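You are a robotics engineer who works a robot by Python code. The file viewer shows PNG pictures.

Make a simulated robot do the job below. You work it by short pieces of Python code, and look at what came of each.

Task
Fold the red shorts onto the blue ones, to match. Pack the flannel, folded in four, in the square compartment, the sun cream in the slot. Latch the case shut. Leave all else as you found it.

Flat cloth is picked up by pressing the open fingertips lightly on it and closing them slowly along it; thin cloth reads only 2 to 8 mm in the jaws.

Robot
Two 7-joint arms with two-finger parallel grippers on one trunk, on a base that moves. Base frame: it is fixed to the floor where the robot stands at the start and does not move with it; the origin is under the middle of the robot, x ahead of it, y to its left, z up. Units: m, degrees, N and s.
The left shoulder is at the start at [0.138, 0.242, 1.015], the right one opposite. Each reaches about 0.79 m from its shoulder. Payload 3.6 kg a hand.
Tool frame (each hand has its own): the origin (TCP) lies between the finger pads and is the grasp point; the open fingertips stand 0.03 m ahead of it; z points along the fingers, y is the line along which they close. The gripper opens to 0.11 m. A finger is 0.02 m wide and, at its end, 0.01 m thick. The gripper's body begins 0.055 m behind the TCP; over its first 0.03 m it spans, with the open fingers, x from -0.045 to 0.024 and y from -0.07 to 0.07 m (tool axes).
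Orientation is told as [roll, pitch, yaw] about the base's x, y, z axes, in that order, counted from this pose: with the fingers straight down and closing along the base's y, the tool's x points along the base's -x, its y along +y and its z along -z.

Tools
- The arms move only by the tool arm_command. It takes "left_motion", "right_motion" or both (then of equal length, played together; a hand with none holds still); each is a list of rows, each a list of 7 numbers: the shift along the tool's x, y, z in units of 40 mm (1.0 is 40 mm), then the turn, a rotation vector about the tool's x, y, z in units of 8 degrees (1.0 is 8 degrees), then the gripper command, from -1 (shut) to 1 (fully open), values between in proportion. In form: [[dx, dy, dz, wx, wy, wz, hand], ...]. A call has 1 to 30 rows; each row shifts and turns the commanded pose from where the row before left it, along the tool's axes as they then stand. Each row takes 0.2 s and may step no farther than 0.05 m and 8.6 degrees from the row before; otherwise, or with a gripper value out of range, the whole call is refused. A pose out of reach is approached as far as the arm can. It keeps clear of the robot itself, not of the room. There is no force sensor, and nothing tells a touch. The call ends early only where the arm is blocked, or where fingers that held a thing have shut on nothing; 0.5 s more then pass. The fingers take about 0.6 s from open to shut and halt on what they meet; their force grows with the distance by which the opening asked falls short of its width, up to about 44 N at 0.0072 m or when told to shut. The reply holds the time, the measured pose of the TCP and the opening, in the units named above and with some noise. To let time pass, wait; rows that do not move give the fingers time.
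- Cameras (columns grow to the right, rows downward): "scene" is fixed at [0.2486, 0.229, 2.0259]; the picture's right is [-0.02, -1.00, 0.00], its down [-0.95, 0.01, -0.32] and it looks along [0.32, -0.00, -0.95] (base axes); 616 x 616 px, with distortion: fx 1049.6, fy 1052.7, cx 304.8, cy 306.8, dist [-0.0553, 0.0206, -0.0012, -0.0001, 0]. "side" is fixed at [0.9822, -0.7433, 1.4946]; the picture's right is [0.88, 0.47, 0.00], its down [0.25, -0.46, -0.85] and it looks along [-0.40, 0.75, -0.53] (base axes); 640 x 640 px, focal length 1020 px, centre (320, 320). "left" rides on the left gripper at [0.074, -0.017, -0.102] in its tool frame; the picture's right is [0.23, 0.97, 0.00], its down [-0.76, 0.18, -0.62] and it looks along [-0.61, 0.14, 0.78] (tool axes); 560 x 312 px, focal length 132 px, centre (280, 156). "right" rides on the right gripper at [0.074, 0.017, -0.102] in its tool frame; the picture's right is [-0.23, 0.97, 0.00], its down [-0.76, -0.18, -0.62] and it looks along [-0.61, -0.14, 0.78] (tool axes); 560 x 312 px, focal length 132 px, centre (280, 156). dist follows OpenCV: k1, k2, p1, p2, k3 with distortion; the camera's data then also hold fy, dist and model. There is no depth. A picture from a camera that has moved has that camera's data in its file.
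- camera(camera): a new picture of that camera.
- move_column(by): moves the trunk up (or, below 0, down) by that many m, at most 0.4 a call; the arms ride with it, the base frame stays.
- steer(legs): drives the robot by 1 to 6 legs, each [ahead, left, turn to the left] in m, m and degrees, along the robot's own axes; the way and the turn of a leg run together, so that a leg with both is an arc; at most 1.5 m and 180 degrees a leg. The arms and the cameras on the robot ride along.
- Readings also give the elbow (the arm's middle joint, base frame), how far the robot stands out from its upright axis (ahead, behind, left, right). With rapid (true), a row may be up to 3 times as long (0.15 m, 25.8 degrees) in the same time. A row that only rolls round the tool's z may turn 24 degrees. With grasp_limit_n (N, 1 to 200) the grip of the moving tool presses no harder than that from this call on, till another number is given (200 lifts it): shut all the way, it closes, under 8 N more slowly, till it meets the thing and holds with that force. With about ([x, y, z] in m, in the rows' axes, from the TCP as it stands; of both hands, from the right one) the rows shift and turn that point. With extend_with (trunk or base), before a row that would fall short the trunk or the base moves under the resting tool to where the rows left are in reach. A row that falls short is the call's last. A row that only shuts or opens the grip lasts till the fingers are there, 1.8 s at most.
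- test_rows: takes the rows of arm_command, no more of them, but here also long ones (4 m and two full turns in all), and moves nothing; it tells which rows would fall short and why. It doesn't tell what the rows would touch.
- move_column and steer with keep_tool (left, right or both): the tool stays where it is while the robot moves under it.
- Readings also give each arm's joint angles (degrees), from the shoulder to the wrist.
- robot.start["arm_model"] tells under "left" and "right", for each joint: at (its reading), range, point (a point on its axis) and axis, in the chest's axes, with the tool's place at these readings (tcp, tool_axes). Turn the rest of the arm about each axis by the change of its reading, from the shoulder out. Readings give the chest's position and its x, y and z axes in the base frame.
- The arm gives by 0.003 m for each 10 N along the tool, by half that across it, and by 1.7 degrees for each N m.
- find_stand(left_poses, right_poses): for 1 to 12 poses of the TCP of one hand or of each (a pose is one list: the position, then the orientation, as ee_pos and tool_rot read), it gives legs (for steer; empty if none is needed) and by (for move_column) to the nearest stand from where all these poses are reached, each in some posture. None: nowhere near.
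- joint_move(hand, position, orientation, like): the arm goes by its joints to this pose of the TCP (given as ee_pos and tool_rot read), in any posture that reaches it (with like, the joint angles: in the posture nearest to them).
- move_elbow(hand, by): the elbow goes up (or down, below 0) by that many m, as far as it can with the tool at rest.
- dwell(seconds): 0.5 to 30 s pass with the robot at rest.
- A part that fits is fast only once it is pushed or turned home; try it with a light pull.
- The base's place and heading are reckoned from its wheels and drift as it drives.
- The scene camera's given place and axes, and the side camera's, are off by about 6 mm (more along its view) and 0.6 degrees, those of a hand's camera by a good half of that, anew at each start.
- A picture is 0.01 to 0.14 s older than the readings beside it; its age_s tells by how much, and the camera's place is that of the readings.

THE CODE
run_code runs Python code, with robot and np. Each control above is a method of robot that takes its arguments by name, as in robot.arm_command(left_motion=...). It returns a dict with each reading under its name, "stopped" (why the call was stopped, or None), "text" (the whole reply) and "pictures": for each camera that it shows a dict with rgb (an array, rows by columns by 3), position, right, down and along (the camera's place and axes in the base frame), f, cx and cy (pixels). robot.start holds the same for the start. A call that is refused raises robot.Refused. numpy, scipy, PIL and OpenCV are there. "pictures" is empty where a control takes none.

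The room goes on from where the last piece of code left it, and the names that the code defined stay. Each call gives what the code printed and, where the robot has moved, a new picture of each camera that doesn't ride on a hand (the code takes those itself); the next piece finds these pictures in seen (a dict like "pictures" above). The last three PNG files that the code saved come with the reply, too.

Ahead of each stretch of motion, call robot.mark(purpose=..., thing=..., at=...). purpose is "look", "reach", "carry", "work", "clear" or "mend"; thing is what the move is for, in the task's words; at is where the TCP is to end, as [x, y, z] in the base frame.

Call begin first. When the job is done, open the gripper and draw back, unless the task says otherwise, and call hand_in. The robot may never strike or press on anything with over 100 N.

Request:
begin()

```text
The code runs in /workdir/runs/start0.
clock: 0.0
left_ee_pos: [0.4391, 0.2772, 1.0061]
left_tool_rot: [0.3, 0.3, -0.1]
left_gripper_width: 0.1101
left_joint angles: [150.7, 61.4, -102.3, 119.4, 164.4, -127.4, 104.0]
left_elbow: [0.273, 0.502, 1.1262]
right_ee_pos: [0.3911, -0.14, 0.9809]
right_tool_rot: [-0.1, 0.5, -0.2]
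right_gripper_width: 0.1101
right_joint angles: [135.4, 41.1, -84.0, 128.3, -99.2, 117.5, -129.6]
right_elbow: [0.3649, -0.425, 1.13]
trunk travel left (down, up): [-0.135, 0.628]
robot x, y, heading: [-0.0006, 0.0027, -0.1]
stands out: [0.5, 0.27, 0.57, 0.49]
chest position: [0.1199, 0.0002, 1.0217]
chest axes: [[0.9432, 0.0, -0.3322], [0.0, 1.0, -0.0001], [0.3322, 0.0001, 0.9432]]
at 0 s; pictures: scene, side
```

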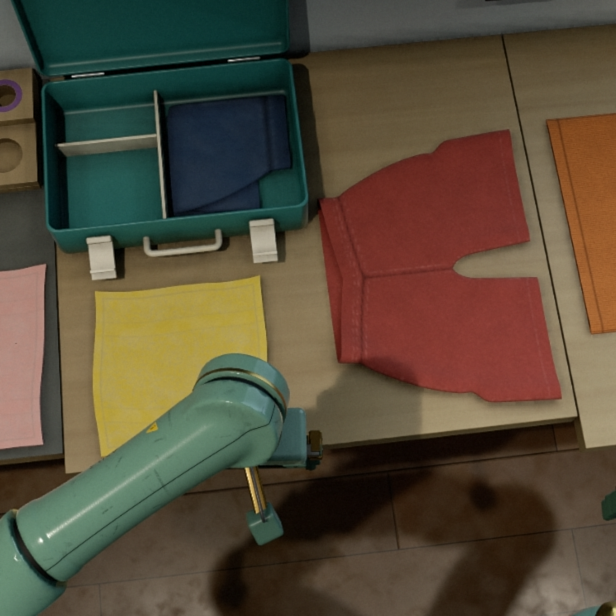

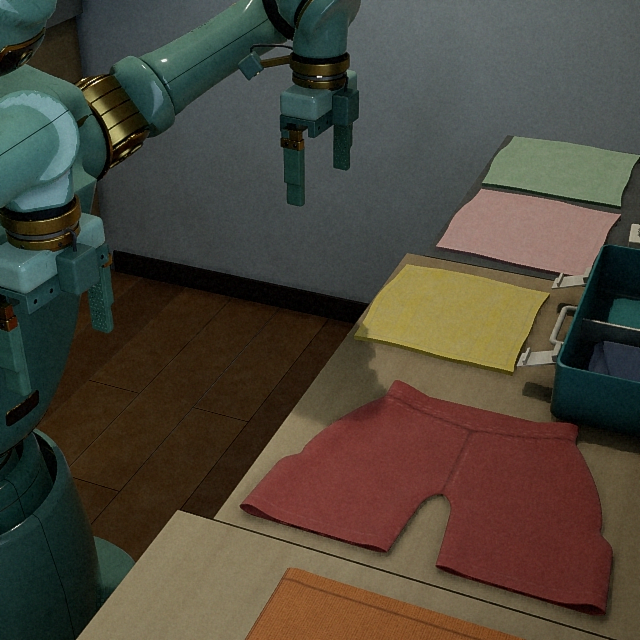

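```python
from PIL import Image
import cv2, json
print(robot.start.keys())
print(robot.start['text'])
print(robot.start['arm_model'])
P={}
for c in ['scene','side','left','right']:
    r=robot.camera(camera=c)
    p=r['pictures'][c]
    P[c]=p
    print(c,{k:(v if k!='rgb' else v.shape) for k,v in p.items()})
def save(p,name,s=2,box=None):
    im=p['rgb'] if isinstance(p,dict) else p
    if box: im=im[box[1]:box[3],box[0]:box[2]]
    im=cv2.resize(im,None,fx=s,fy=s,interpolation=cv2.INTER_CUBIC)
    Image.fromarray(im).save(name)
save(P['left'],'l.png');save(P['right'],'r.png');save(P['scene'],'s.png')
```

```text
dict_keys(['stopped', 'text', 'clock', 'left_ee_pos', 'left_tool_rot', 'left_gripper_width', 'left_joint angles', 'left_elbow', 'right_ee_pos', 'right_tool_rot', 'right_gripper_width', 'right_joint angles', 'right_elbow', 'trunk travel left (down, up)', 'robot x, y, heading', 'stands out', 'chest position', 'chest axes', 'pictures', 'arm_model'])
clock: 0.0
left_ee_pos: [0.4391, 0.2772, 1.0061]
left_tool_rot: [0.3, 0.3, -0.1]
left_gripper_width: 0.1101
left_joint angles: [150.7, 61.4, -102.3, 119.4, 164.4, -127.4, 104.0]
left_elbow: [0.273, 0.502, 1.1262]
right_ee_pos: [0.3911, -0.14, 0.9809]
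right_tool_rot: [-0.1, 0.5, -0.2]
right_gripper_width: 0.1101
right_joint angles: [135.4, 41.1, -84.0, 128.3, -99.2, 117.5, -129.6]
right_elbow: [0.3649, -0.425, 1.13]
trunk travel left (down, up): [-0.135, 0.628]
robot x, y, heading: [-0.0006, 0.0027, -0.1]
stands out: [0.5, 0.27, 0.57, 0.49]
chest position: [0.1199, 0.0002, 1.0217]
chest axes: [[0.9432, 0.0, -0.3322], [0.0, 1.0, -0.0001], [0.3322, 0.0001, 0.9432]]
{'left': {'at': [150.67, 61.45, -102.34, 119.44, 164.37, -127.35, 103.99], 'range': [[-66.0, 170.0], [-23.0, 147.0], [-147.0, 147.0], [2.0, 144.0], [-164.0, 164.0], [-164.0, 164.0], [-172.0, 172.0]], 'point': [[0.0193, 0.1736, 0.0001], [0.0193, 0.2416, 0.0001], [0.0411, 0.3239, 0.0391], [0.1099, 0.5021, 0.149], [0.1626, 0.4404, 0.2016], [0.2435, 0.2762, 0.2712], [0.2615, 0.2765, 0.2192]], 'axis': [[0.0, -1.0, -0.0001], [-0.8721, 0.0, 0.4893], [-0.2338, -0.8784, -0.4169], [0.7601, 0.1022, -0.6417], [-0.413, 0.8384, -0.3557], [-0.9575, 0.2092, 0.1987], [-0.3273, -0.0045, 0.9449]], 'slides': [False, False, False, False, False, False, False], 'tcp': [0.3056, 0.2771, 0.0917], 'tool_axes': [[-0.9449, 0.0025, -0.3273], [0.0009, 1.0, 0.0051], [0.3273, 0.0045, -0.9449]]}, 'right': {'at': [135.4, 41.07, -84.01, 128.26, -99.16, 117.52, -129.59], 'range': [[-66.0, 170.0], [-23.0, 147.0], [-147.0, 147.0], [2.0, 144.0], [-164.0, 164.0], [-164.0, 164.0], [-172.0, 172.0]], 'point': [[0.0193, -0.1737, 0.0001], [0.0193, -0.2418, 0.0001], [0.0688, -0.3033, 0.0504], [0.1955, -0.4249, 0.1834], [0.2122, -0.3346, 0.2137], [0.2071, -0.1397, 0.2314], [0.2249, -0.1398, 0.1794]], 'axis': [[0.0, -1.0, -0.0001], [0.7124, 0.0001, -0.7017], [0.5291, -0.657, 0.5371], [-0.7567, -0.0788, 0.649], [-0.0261, 0.9956, 0.0904], [-0.4672, 0.5528, -0.69], [0.324, -0.0023, -0.9461]], 'slides': [False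, False, False, False, False, False, False], 'tcp': [0.2686, -0.1401, 0.0517], 'tool_axes': [[-0.9461, 0.0033, -0.324], [0.0038, 1.0, -0.0011], [0.324, -0.0023, -0.9461]]}}
scene {'position': array([0.2486, 0.229 , 2.0259]), 'right': array([-0.0151, -0.9999,  0.    ]), 'down': array([-0.947 ,  0.0143, -0.3208]), 'along': array([ 0.3207, -0.0049, -0.9472]), 'f': 1049.6, 'cx': 304.8, 'cy': 306.8, 'fy': 1052.7, 'dist': array([-0.0553,  0.0206, -0.0012, -0.0001,  0.    ]), 'model': 'radial', 'age_s': 0.083, 'rgb': (616, 616, 3)}
side {'position': array([ 0.9822, -0.7433,  1.4946]), 'right': array([0.8825, 0.4703, 0.    ]), 'down': array([ 0.2469, -0.4634, -0.851 ]), 'along': array([-0.4002,  0.7511, -0.5251]), 'f': 1020.0, 'cx': 320.0, 'cy': 320.0, 'age_s': 0.065, 'rgb': (640, 640, 3)}
left {'position': array([0.3671, 0.2585, 1.1075]), 'right': array([-0.2231,  0.9748,  0.0052]), 'down': array([0.7663, 0.172 , 0.6191]), 'along': array([ 0.6026,  0.1421, -0.7853]), 'f': 131.6, 'cx': 280.0, 'cy': 156.0, 'age_s': 0.017, 'rgb': (312, 560, 3)}
right {'position': array([ 0.318 , -0.1217,  1.085 ]), 'right': array([ 0.2317,  0.9728, -0.0051]), 'down': array([ 0.7669, -0.1795,  0.6162]), 'along': array([ 0.5985, -0.1467, -0.7875]), 'f': 131.6, 'cx': 280.0, 'cy': 156.0, 'age_s': 0.043, 'rgb': (312, 560, 3)}
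at 0 s; pictures: l.png, r.png, s.png
```

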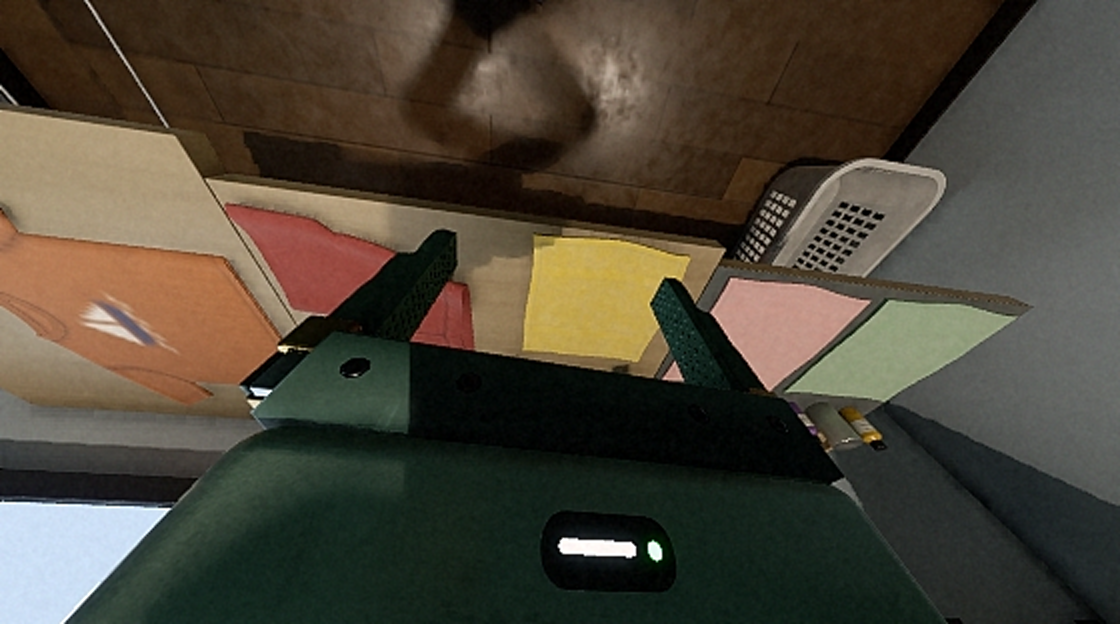

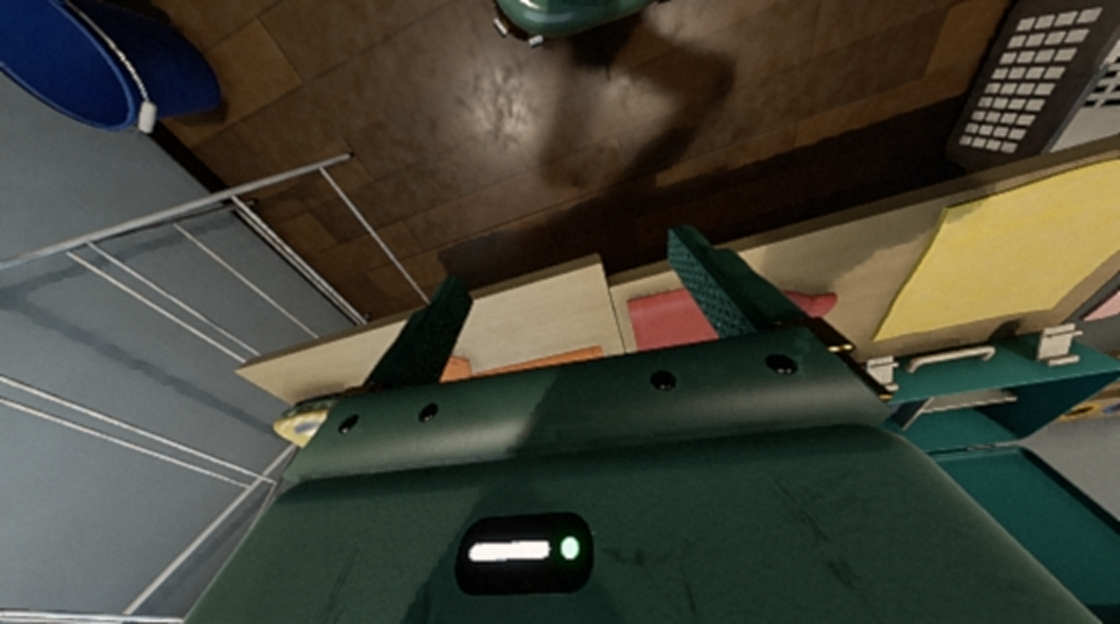

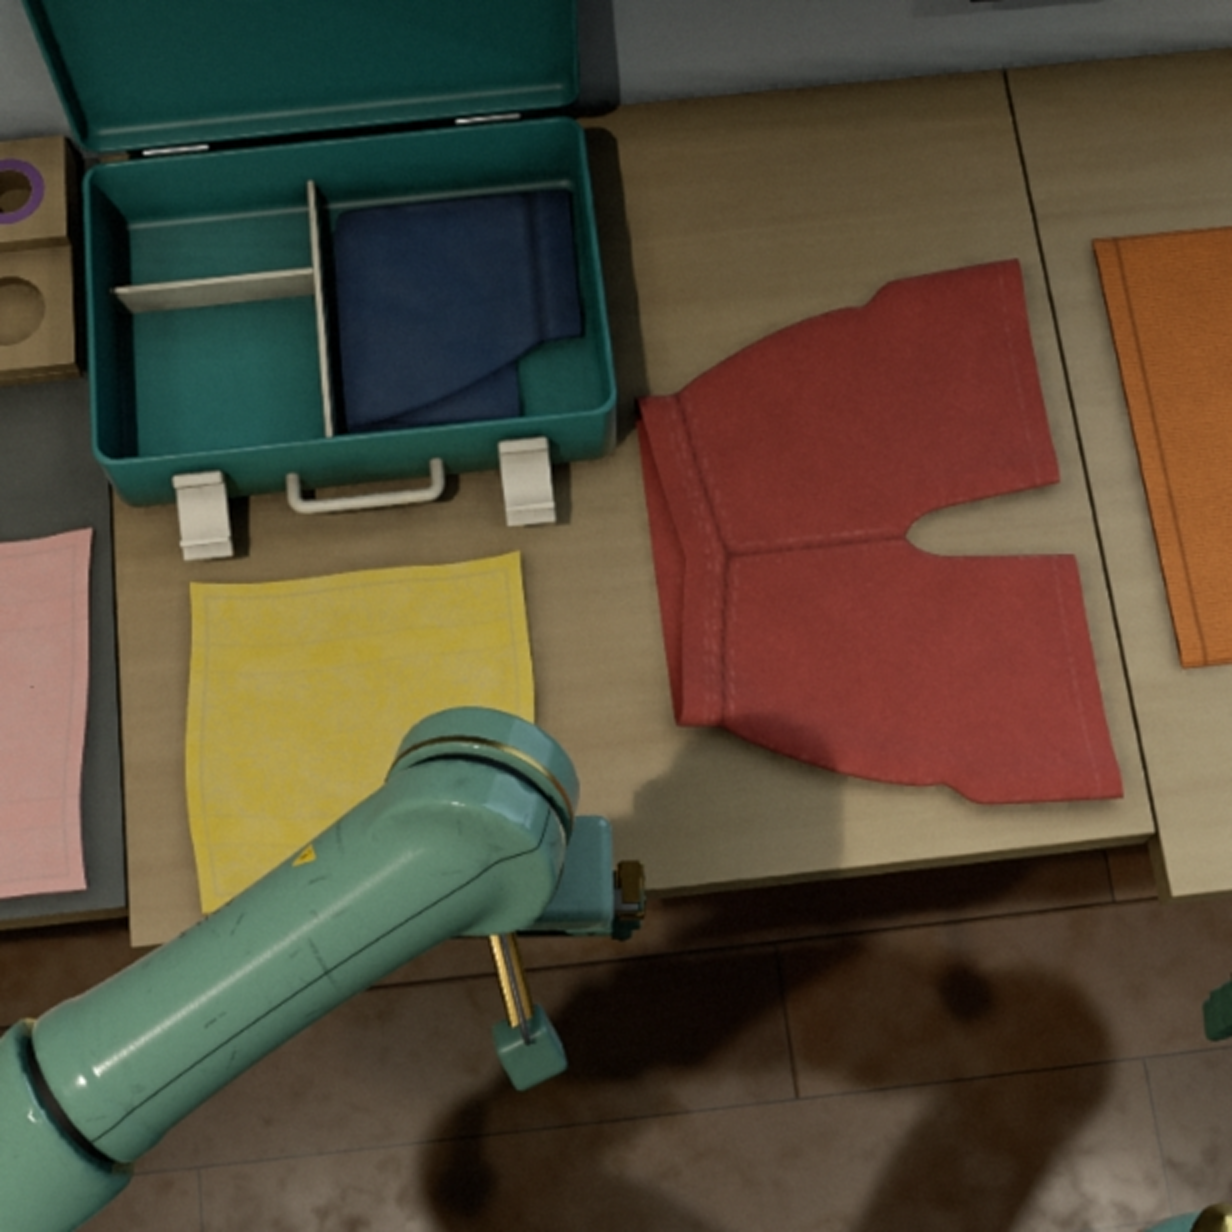

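```python
save(P['side'],'a.png',4,(340,110,640,440))
save(P['scene'],'b.png',4,(0,0,330,300))
save(P['left'],'c.png',8,(340,120,480,250))
```

```text
at 0 s; pictures: a.png, b.png, c.png
```

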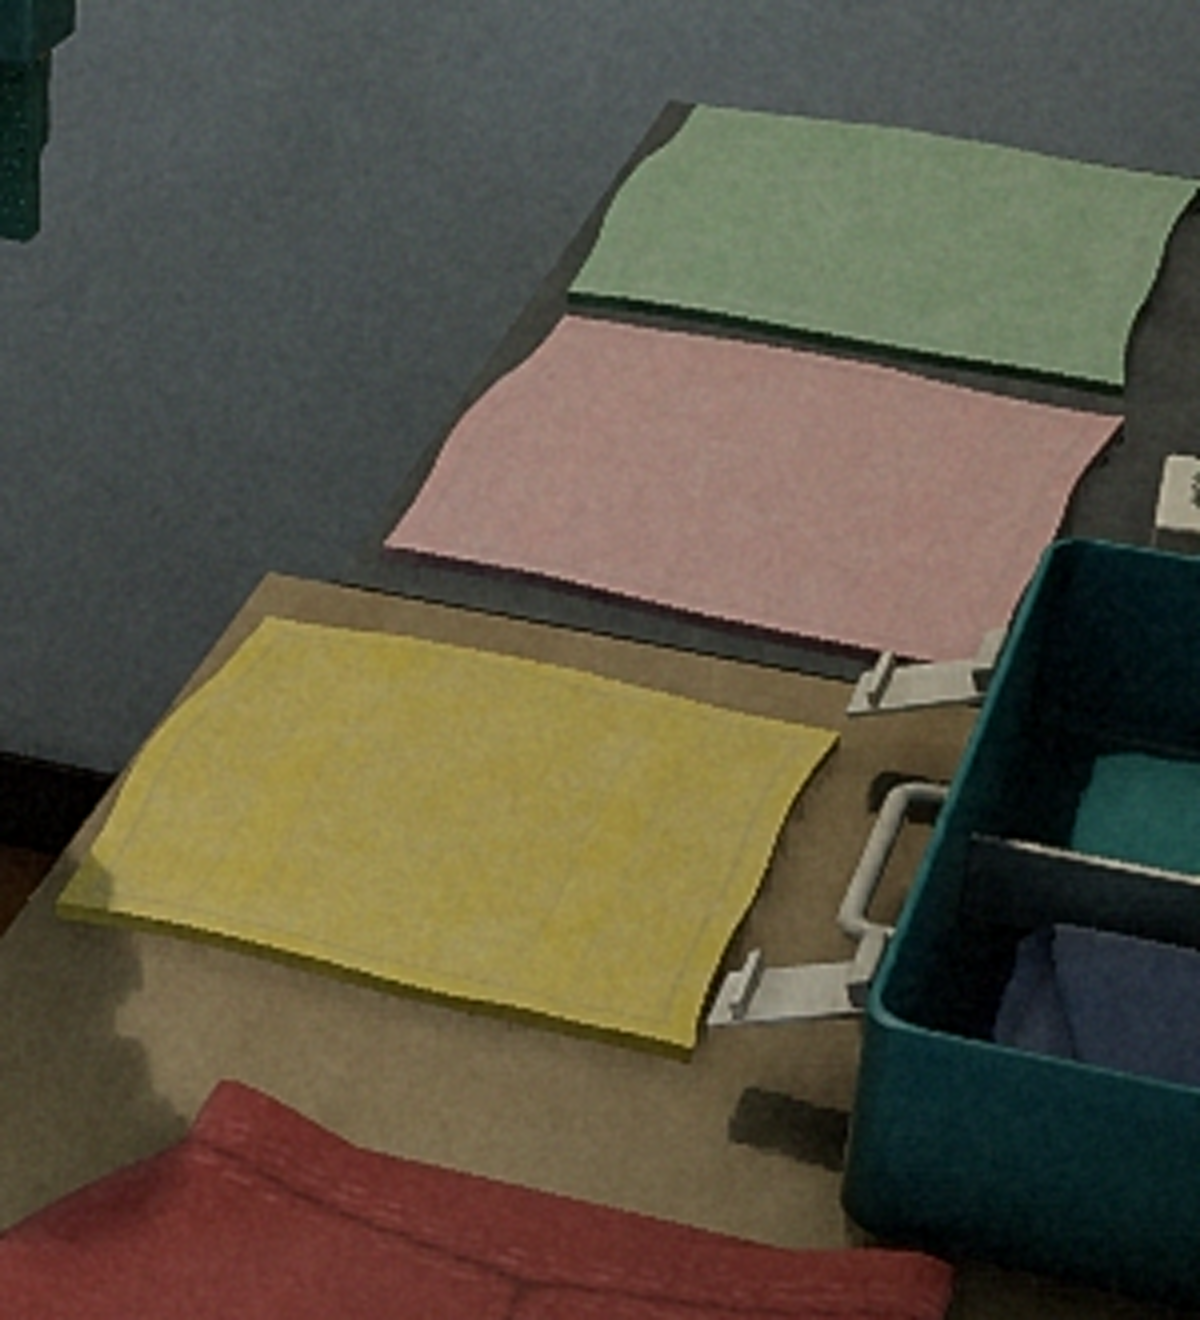

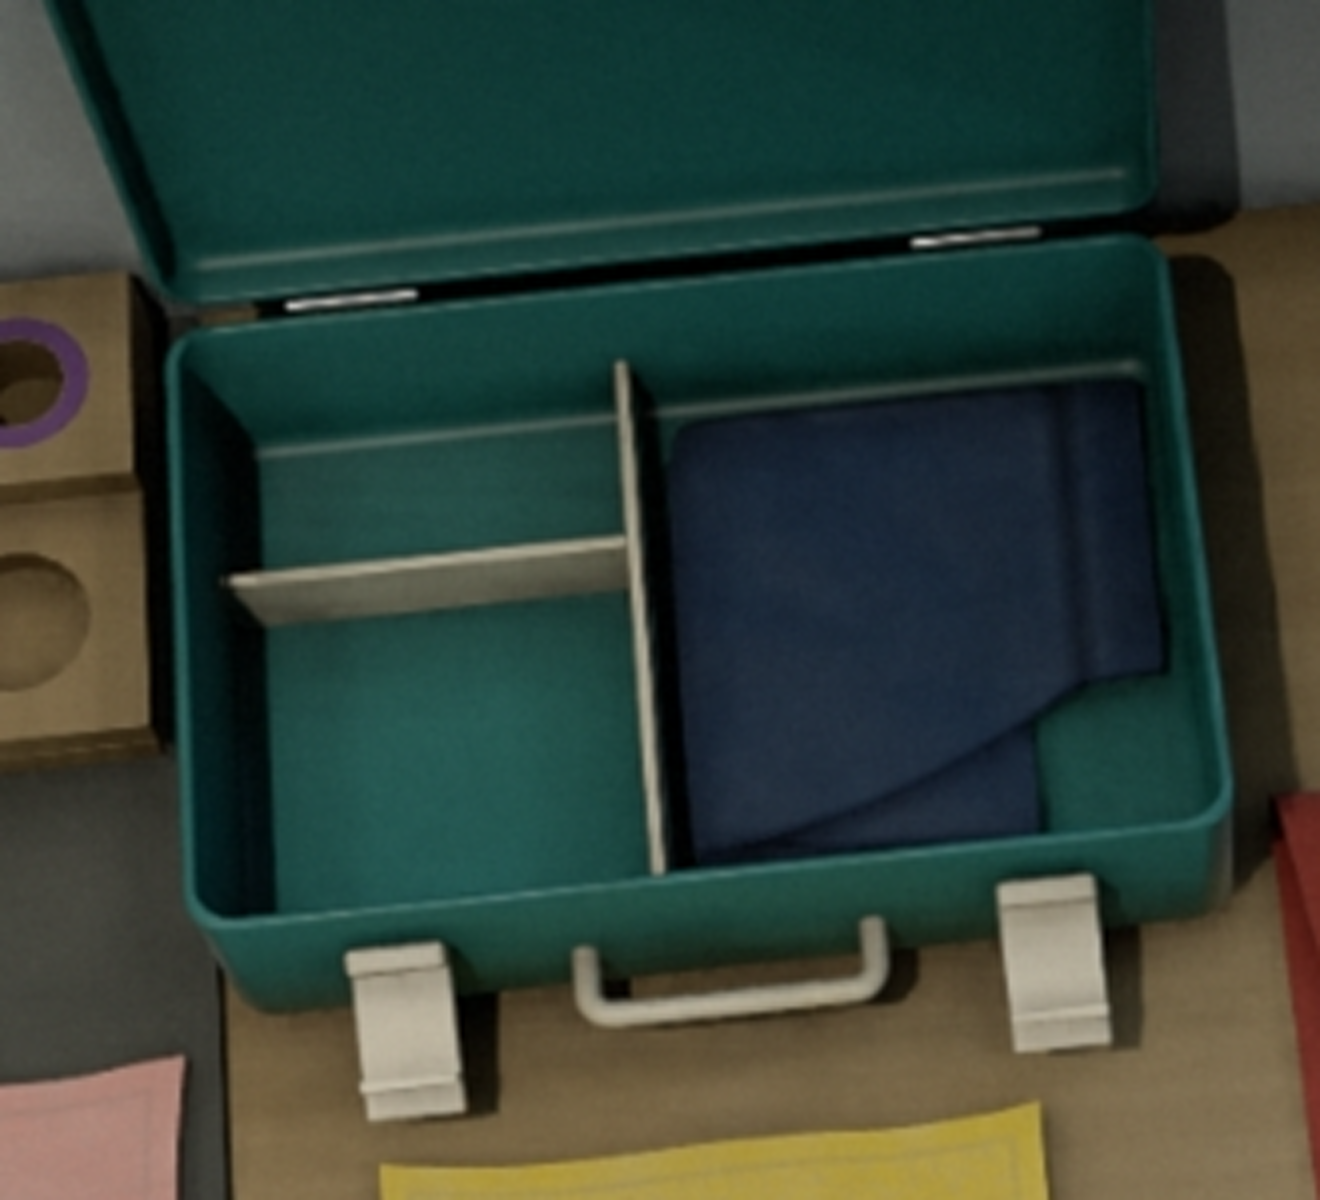

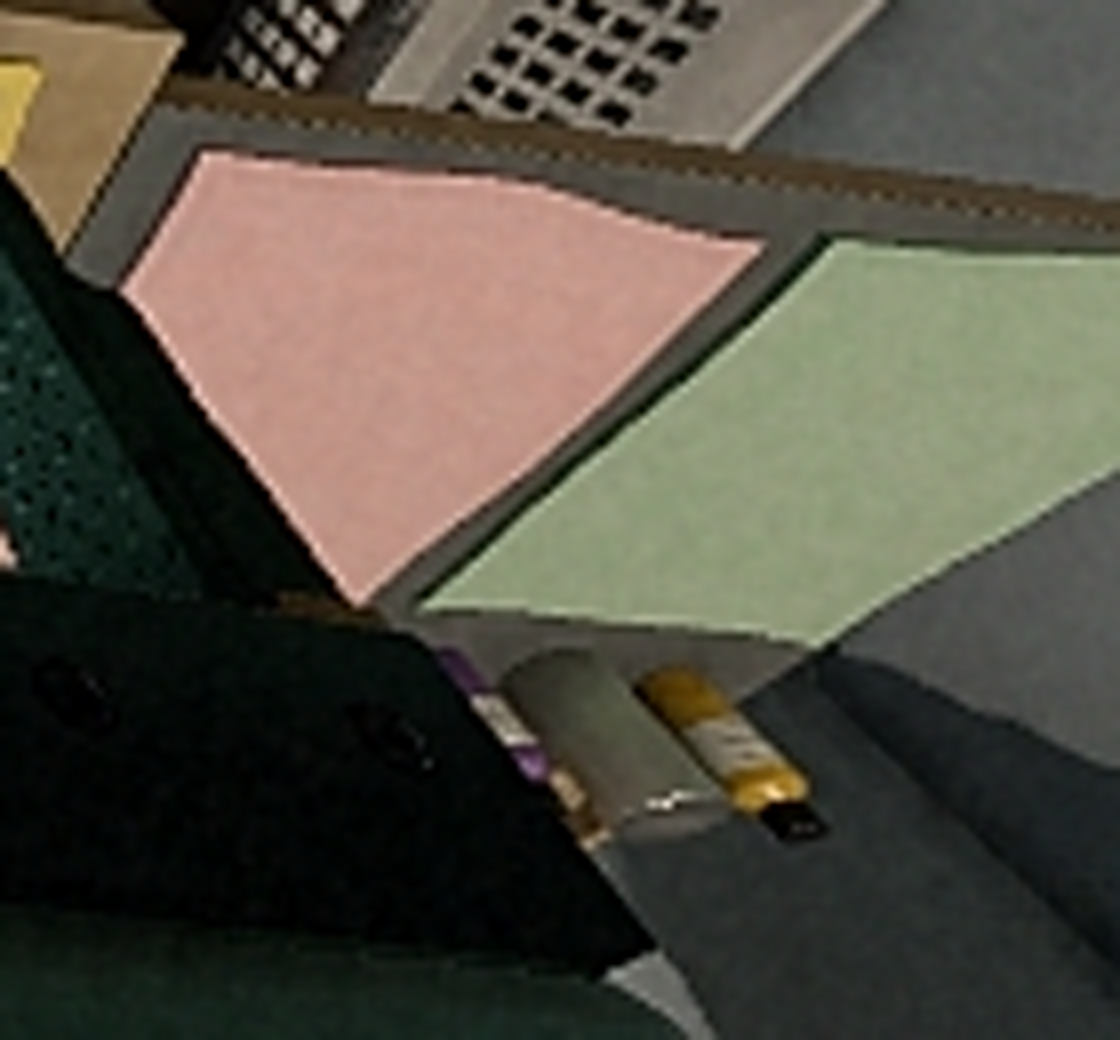

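```python
def ray(p,u,v):
    fx=p['f']; fy=p.get('fy',fx)
    if 'dist' in p and p['dist'] is not None:
        K=np.array([[fx,0,p['cx']],[0,fy,p['cy']],[0,0,1]])
        x,y=cv2.undistortPoints(np.array([[[u,v]]],float),K,np.array(p['dist'],float))[0,0]
    else:
        x=(u-p['cx'])/fx;y=(v-p['cy'])/fy
    d=np.array(p['right'])*x+np.array(p['down'])*y+np.array(p['along'])
    return np.array(p['position'],float),d/np.linalg.norm(d)
def onz(p,u,v,z):
    o,d=ray(p,u,v); return o+d*(z-o[2])/d[2]
def tri(*obs):
    A=np.zeros((3,3));b=np.zeros(3);rs=[]
    for p,u,v in obs:
        o,d=ray(p,u,v);M=np.eye(3)-np.outer(d,d);A+=M;b+=M@o;rs.append((o,M))
    X=np.linalg.solve(A,b)
    return X,[float(np.linalg.norm(M@(X-o))) for o,M in rs]
def proj(p,X):
    X=np.array(X,float)-p['position']
    x=X@p['right']/(X@p['along']);y=X@p['down']/(X@p['along'])
    if 'dist' in p and p['dist'] is not None:
        k1,k2,p1,p2,k3=p['dist'];r2=x*x+y*y;k=1+k1*r2+k2*r2**2+k3*r2**3
        x,y=x*k+2*p1*x*y+p2*(r2+2*x*x),y*k+p1*(r2+2*y*y)+2*p2*x*y
    return np.array([p['cx']+p['f']*x,p['cy']+p.get('fy',p['f'])*y])
np.set_printoptions(precision=4,suppress=True,linewidth=160)
S=P['scene'];D=P['side']
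def sd(u,v): return (D,340+(u+.5)/4-.5,110+(v+.5)/4-.5)
def sc(u,v): return (S,(u+.5)/2-.5,(v+.5)/2-.5)
def sb(u,v): return (S,(u+.5)/4-.5,(v+.5)/4-.5)
pts={'Y far-left':(sc(191,583),sd(838,735)),'Y far-right':(sc(520,551),sd(695,1047)),'Y near-left':(sc(203,912),sd(266,619)),
'pink near right':(sc(85,889),sd(386,543)),
'table near-left':(sc(131,945),sd(270,574)),
'red waist near':(sc(678,724),sd(225,1081)),
'red waist far':(sc(639,400),(D,577,427)),
'red hem near out':(sc(1122,797),(D,241,507)),
'red hem near in':(sc(1075,555),(D,387,549)),
'red hem far in':(sc(1058,482),(D,438,566)),
'red hem far out':(sc(1018,260),(D,605,611)),
'crotch':(sc(906,538),(D,441,495)),
'latchR tipR':(sb(1110,1043),sd(708,1025)),
'latchL tipR':(sb(466,1112),sd(848,714)),
'case FR top':(sb(1215,812),sd(882,1010)),
'case FL top':(sb(205,915),sd(1058,546)),
'div front top':(sb(660,872),sd(975,838)),
'orange':(sc(1183,667),(D,288,569)),
}
for k,v in pts.items():
    X,e=tri(*v);print(k,X,np.round(e,4))
```

```text
Y far-left [0.6903 0.4841 0.7859] [0.0027 0.0027]
Y far-right [0.7088 0.2776 0.7862] [0.0023 0.0023]
Y near-left [0.4822 0.4668 0.7863] [0.0028 0.0028]
pink near right [0.4978 0.5389 0.7877] [0.0015 0.0015]
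table near-left [0.4644 0.5106 0.7798] [0.0025 0.0025]
red waist near [0.5934 0.1817 0.7944] [0.0013 0.0013]
red waist far [0.8096 0.2008 0.7897] [0.0024 0.0024]
red hem near out [ 0.5444 -0.0879  0.7872] [0.0023 0.0023]
red hem near in [ 0.7007 -0.0722  0.7874] [0.0022 0.0022]
red hem far in [ 0.7517 -0.0664  0.7837] [0.0022 0.0022]
red hem far out [ 0.9076 -0.052   0.7889] [0.0023 0.0023]
crotch [0.7153 0.0326 0.7809] [0.0031 0.0031]
latchR tipR [0.7184 0.2549 0.8112] [0.0026 0.0026]
latchL tipR [0.6992 0.4542 0.8116] [0.002 0.002]
case FR top [0.776  0.2215 0.8549] [0.0027 0.0027]
case FL top [0.7464 0.5277 0.8537] [0.0038 0.0038]
div front top [0.767  0.3916 0.8196] [0.0101 0.0101]
orange [ 0.6271 -0.1354  0.782 ] [0.003 0.003]
at 0 s; pictures: none, as the robot has not moved
```

```python
TH=np.radians(5.5)
U=np.array([np.cos(TH),np.sin(TH),0]);V=np.array([-np.sin(TH),np.cos(TH),0]);Z=np.array([0,0,1.])
def T2B(u,v,z): return U*u+V*v+Z*z
def B2T(X): X=np.array(X); return np.array([X@U,X@V,X[2]])
def projN(p,X):
    X=X-p['position']
    d=X@p['along'];x=X@p['right']/d;y=X@p['down']/d
    if 'dist' in p and p['dist'] is not None:
        k1,k2,p1,p2,k3=p['dist'];r2=x*x+y*y;k=1+k1*r2+k2*r2**2+k3*r2**3
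        x,y=x*k+2*p1*x*y+p2*(r2+2*x*x),y*k+p1*(r2+2*y*y)+2*p2*x*y
    a=p['cx']+p['f']*x;b=p['cy']+p.get('fy',p['f'])*y
    a[d<=0]=-9;return a,b
def ortho(p,z,ur,vr,name=None,res=0.0006,gain=1.0,grid=0.05):
    us=np.arange(ur[1],ur[0],-res);vs=np.arange(vr[1],vr[0],-res)
    uu,vv=np.meshgrid(us,vs,indexing='ij')
    X=uu[...,None]*U+vv[...,None]*V+Z*z
    a,b=projN(p,X)
    im=cv2.remap(p['rgb'],a.astype(np.float32),b.astype(np.float32),cv2.INTER_CUBIC)
    im=np.clip(255*(im/255.)**(1/gain),0,255).astype(np.uint8)
    if grid:
        ov=im.copy()
        for u in np.arange(np.ceil(ur[0]/grid)*grid,ur[1],grid):
            r=int(round((ur[1]-u)/res));cv2.line(ov,(0,r),(im.shape[1],r),(255,255,255),1);cv2.putText(im,'%.2f'%u,(2,r-2),0,0.45,(255,255,0),1);cv2.putText(ov,'%.2f'%u,(2,r-2),0,0.45,(255,255,0),1)
        for v in np.arange(np.ceil(vr[0]/grid)*grid,vr[1],grid):
            c=int(round((vr[1]-v)/res));cv2.line(ov,(c,0),(c,im.shape[0]),(255,255,255),1);cv2.putText(im,'%.2f'%v,(c+2,14),0,0.45,(255,255,0),1);cv2.putText(ov,'%.2f'%v,(c+2,14),0,0.45,(255,255,0),1)
        im=cv2.addWeighted(im,0.75,ov,0.25,0)
    if name: Image.fromarray(im).save(name)
    return im
ortho(S,0.787,(0.48,1.08),(-0.22,0.55),'a.png',gain=1.3)
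ortho(D,0.787,(0.48,1.08),(-0.22,0.55),'b.png',gain=1.5)
save(np.clip(255*(D['rgb']/255.)**(1/1.8),0,255).astype(np.uint8),'c.png',8,(510,210,640,430))
for k,v in pts.items():
    X,e=tri(*v);print(k,B2T(X))
```

```text
Y far-left [0.7335 0.4157 0.7859]
Y far-right [0.7322 0.2084 0.7862]
Y near-left [0.5248 0.4185 0.7863]
pink near right [0.5472 0.4887 0.7877]
table near-left [0.5112 0.4637 0.7798]
red waist near [0.6081 0.124  0.7944]
red waist far [0.8251 0.1223 0.7897]
red hem near out [ 0.5335 -0.1397  0.7872]
red hem near in [ 0.6905 -0.1391  0.7874]
red hem far in [ 0.7419 -0.1382  0.7837]
red hem far out [ 0.8984 -0.1387  0.7889]
crotch [ 0.7151 -0.0361  0.7809]
latchR tipR [0.7396 0.1849 0.8112]
latchL tipR [0.7395 0.3851 0.8116]
case FR top [0.7937 0.1461 0.8549]
case FL top [0.7936 0.4537 0.8537]
div front top [0.8009 0.3162 0.8196]
orange [ 0.6112 -0.1949  0.782 ]
at 0 s; pictures: a.png, b.png, c.png
```

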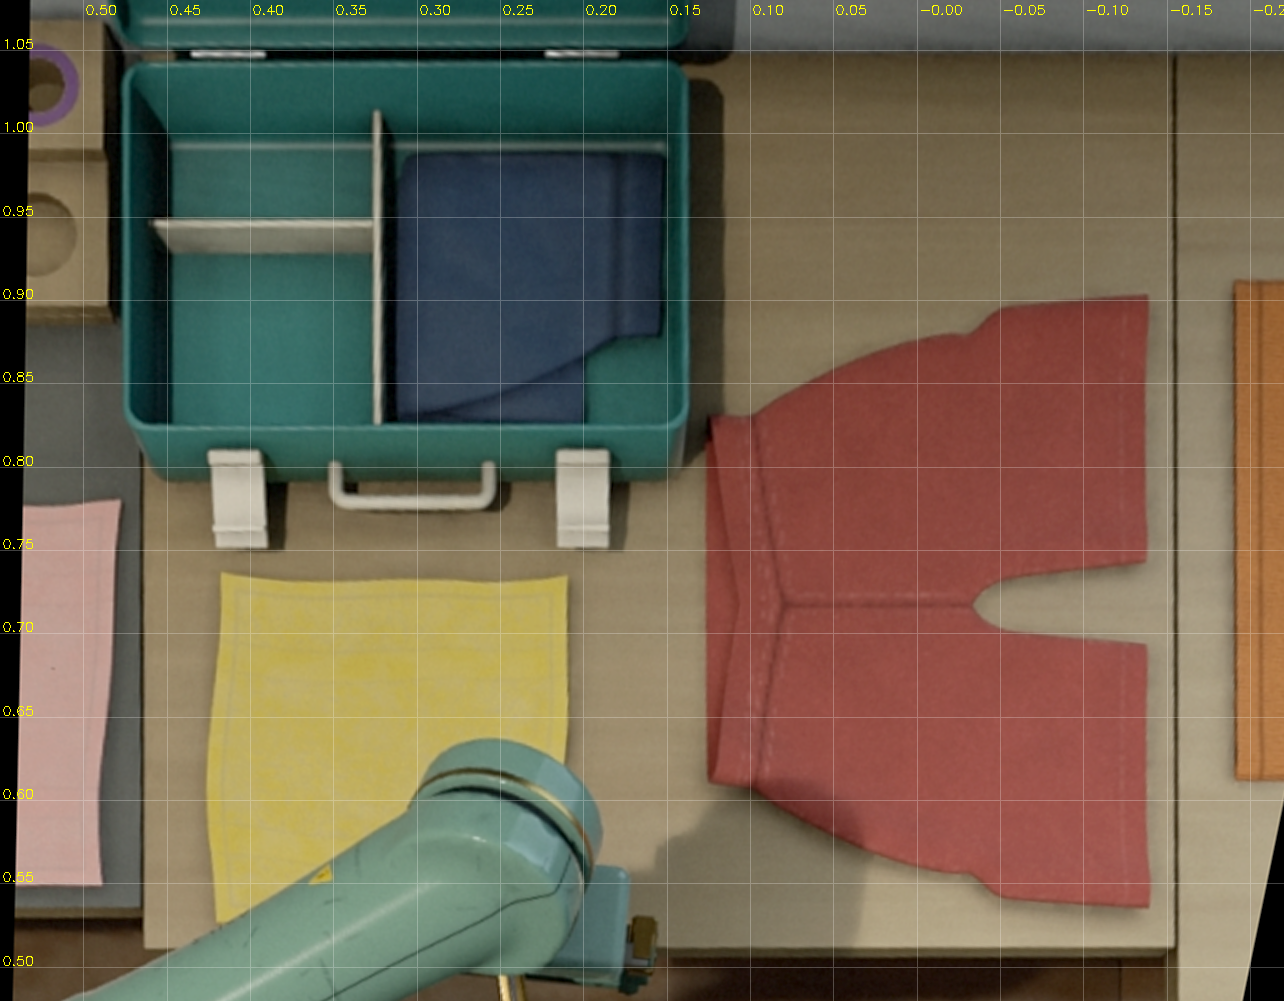

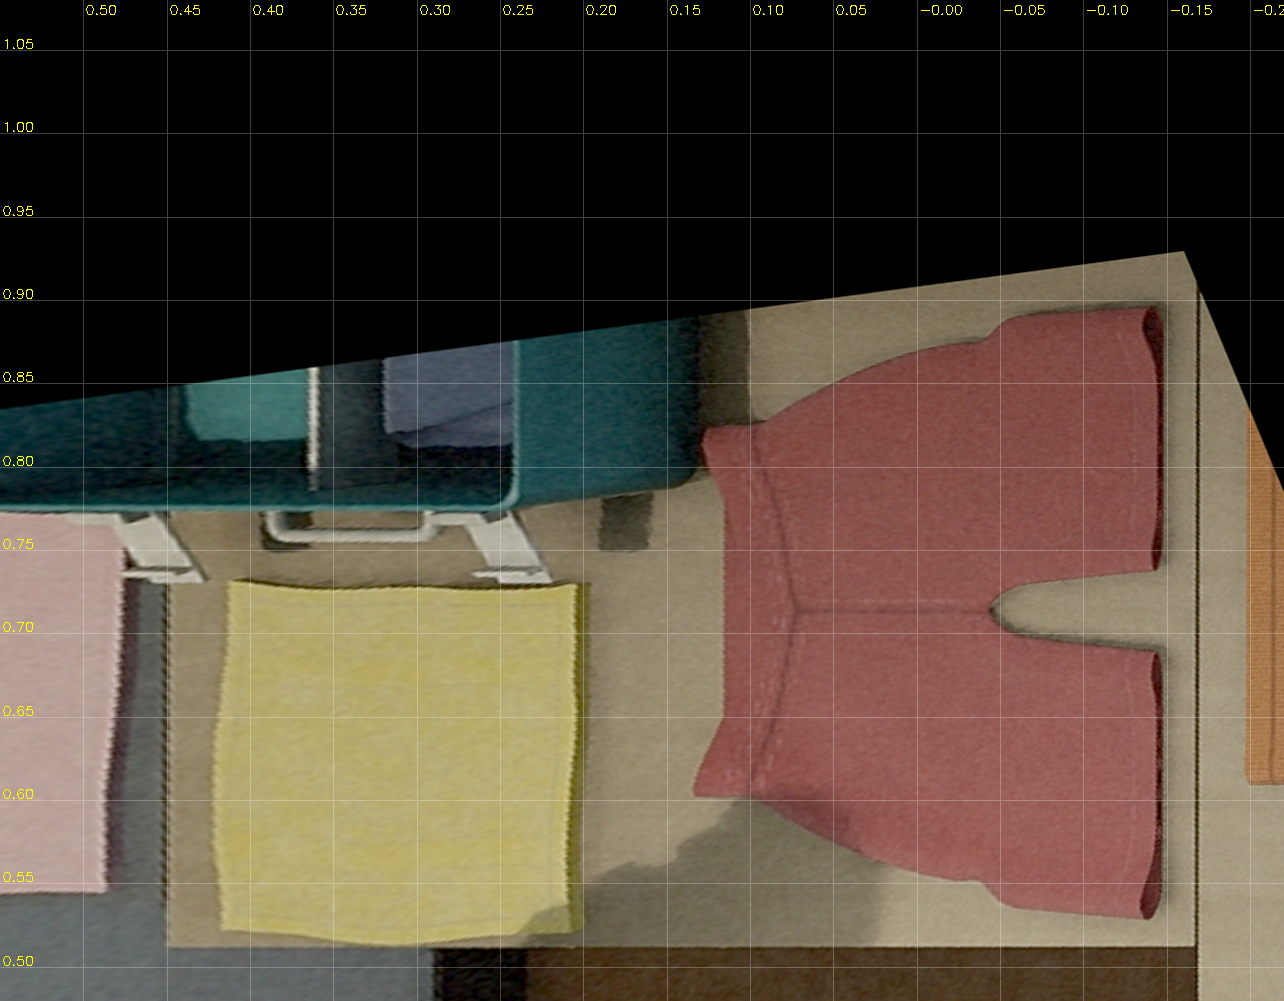

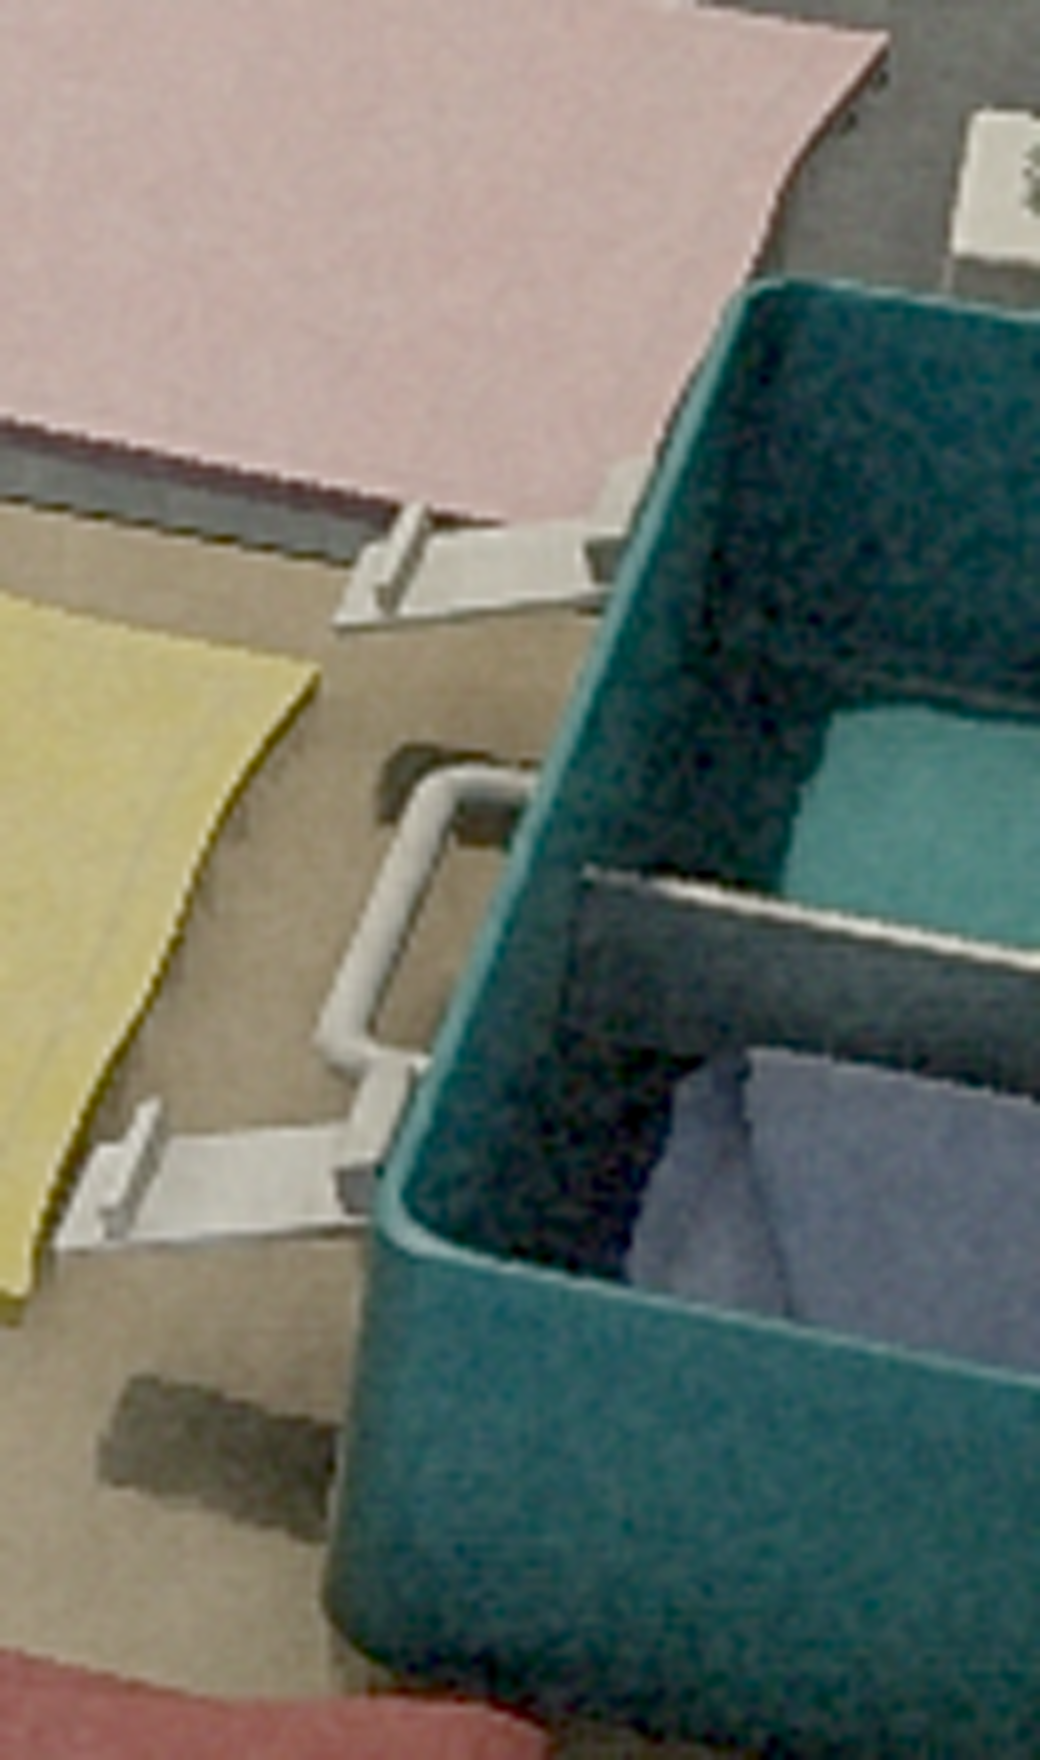

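```python
from scipy.spatial.transform import Rotation as Ro, Slerp
from scipy.interpolate import PchipInterpolator, CubicSpline
R0=np.diag([-1.,1,-1])
def rpy2R(r): return Ro.from_euler('xyz',r,degrees=True).as_matrix()@R0
def R2rpy(R): return Ro.from_matrix(R@R0.T).as_euler('xyz',degrees=True)
def rot(ax,deg): return Ro.from_rotvec(np.array(ax,float)/np.linalg.norm(ax)*np.radians(deg)).as_matrix()
def TR(yaw=0,tu=0,tv=0):
    # table-frame orientation: yaw about z; tu: fingers tip toward +u ; tv: fingers tip toward +v
    return rot(U,tv)@rot(V,-tu)@rot(Z,yaw+np.degrees(TH))@R0
def G(w): return float(np.clip(2*w/0.11-1,-1,1))
last=robot.start
CMD={}
def sync(h,r=None,keepw=True):
    r=r or last
    w=CMD[h][2] if (h in CMD and keepw) else 0.11
    CMD[h]=[np.array(r[h+'_ee_pos'],float),rpy2R(r[h+'_tool_rot']),w]
sync('left');sync('right')
def rows_from(h,poses,start=None):
    p,R,_=start or CMD[h];rows=[]
    for q,Q,w in poses:
        d=R.T@(q-p)/0.04; a=np.degrees(Ro.from_matrix(R.T@Q).as_rotvec())/8
        rows.append([float(x) for x in d]+[float(x) for x in a]+[G(w)]);p,R=q,Q
    return rows
def path(h,wps,n=None,v=0.035,wv=7.5,start=None,ease=True):
    # smooth path through waypoints [(pos,R,w)], None keeps the former value
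    cur=list(start or CMD[h]);L=[cur]
    for w in wps:
        L.append([np.array(w[0],float) if w[0] is not None else L[-1][0], w[1] if w[1] is not None else L[-1][1], w[2] if w[2] is not None else L[-1][2]])
    seg=[max(np.linalg.norm(b[0]-a[0])/v,np.degrees(Ro.from_matrix(a[1].T@b[1]).magnitude())/wv,0.3) for a,b in zip(L,L[1:])]
    t=np.r_[0,np.cumsum(seg)]
    if n is None: n=int(np.ceil(t[-1]))+(2 if ease else 0)
    Pp=np.array([l[0] for l in L])
    f=PchipInterpolator(t,Pp) if len(L)>2 else (lambda s: Pp[0]+(Pp[1]-Pp[0])*s/t[-1])
    sl=Slerp(t,Ro.from_matrix([l[1] for l in L]))
    inc=np.ones(n)
    if ease and n>=5: inc[0]=0.5;inc[-1]=0.35;inc[-2]=0.75
    s=np.cumsum(inc)/inc.sum()*t[-1];s[-1]=t[-1]
    return [(np.array(f(x)),sl(min(x,t[-1])).as_matrix(),float(np.interp(x,t,[l[2] for l in L]))) for x in s]
def show(r=None):
    r=r or last
    for h in ['left','right']:
        p=np.array(r[h+'_ee_pos']);e=B2T(p-CMD[h][0])
        print(h,'T',B2T(p),'err mm',np.round(e*1000,1),'rot',r[h+'_tool_rot'],'w',r[h+'_gripper_width'],'q',r[h+'_joint angles'],'elbow',B2T(r[h+'_elbow']))
    print('t',r['clock'],'base',r['robot x, y, heading'],'chest',r['chest position'],'stopped',r['stopped'])
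def go(L=None,R=None,quiet=False,**kw):
    global last
    n=len(L or R)
    for i in range(0,n,30):
        a={}
        if L: a['left_motion']=rows_from('left',L[i:i+30])
        if R: a['right_motion']=rows_from('right',R[i:i+30])
        last=robot.arm_command(**a,**kw)
        if L: CMD['left']=list(L[i:i+30][-1])
        if R: CMD['right']=list(R[i:i+30][-1])
        if last['stopped']:
            print('STOPPED',last['text']);break
    if not quiet: show()
    return last
def test(L=None,R=None):
    a={}
    if L: a['left_motion']=rows_from('left',L)
    if R: a['right_motion']=rows_from('right',R)
    r=robot.test_rows(**a);print(r['text']);return r
def pose(u,v,z,R): return [float(x) for x in T2B(u,v,z)]+[float(x) for x in R2rpy(R)]
def cam(c):
    return robot.camera(camera=c)['pictures'][c]
Lp=[pose(0.82,0.075,0.81,TR(-90)),pose(0.72,0.075,0.90,TR(-90,20)),pose(0.61,0.075,0.825,TR(-90,40)),pose(0.89,0.30,0.85,TR(0)),pose(0.89,0.17,0.99,TR(0))]
Rp=[pose(0.875,-0.10,0.81,TR(90)),pose(0.72,-0.10,0.93,TR(90,20)),pose(0.555,-0.10,0.825,TR(90,40))]
r=robot.find_stand(left_poses=Lp,right_poses=Rp);print(r['text'])
# check cameras on the fingertips
for h in ['left','right']:
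    p,R,_=CMD[h]
    for s in (1,-1):
        X=p+R@np.array([0,s*0.06,0.03]);print(h,s,proj(D,X),proj(S,X))
save(np.clip(255*(D['rgb']/255.)**(1/1.8),0,255).astype(np.uint8),'c.png',2)
```

```text
legs: [[0.375, 0.15, 0.0]]
by: 0.3
left 1 [342.6573 167.9938] [194.3445 463.9972]
left -1 [296.66   203.9626] [313.5011 462.6332]
right 1 [110.2936 329.4691] [604.9921 508.3538]
right -1 [ 27.7017 391.0521] [720.6853 506.0858]
at 0 s; pictures: scene, side, c.png
```

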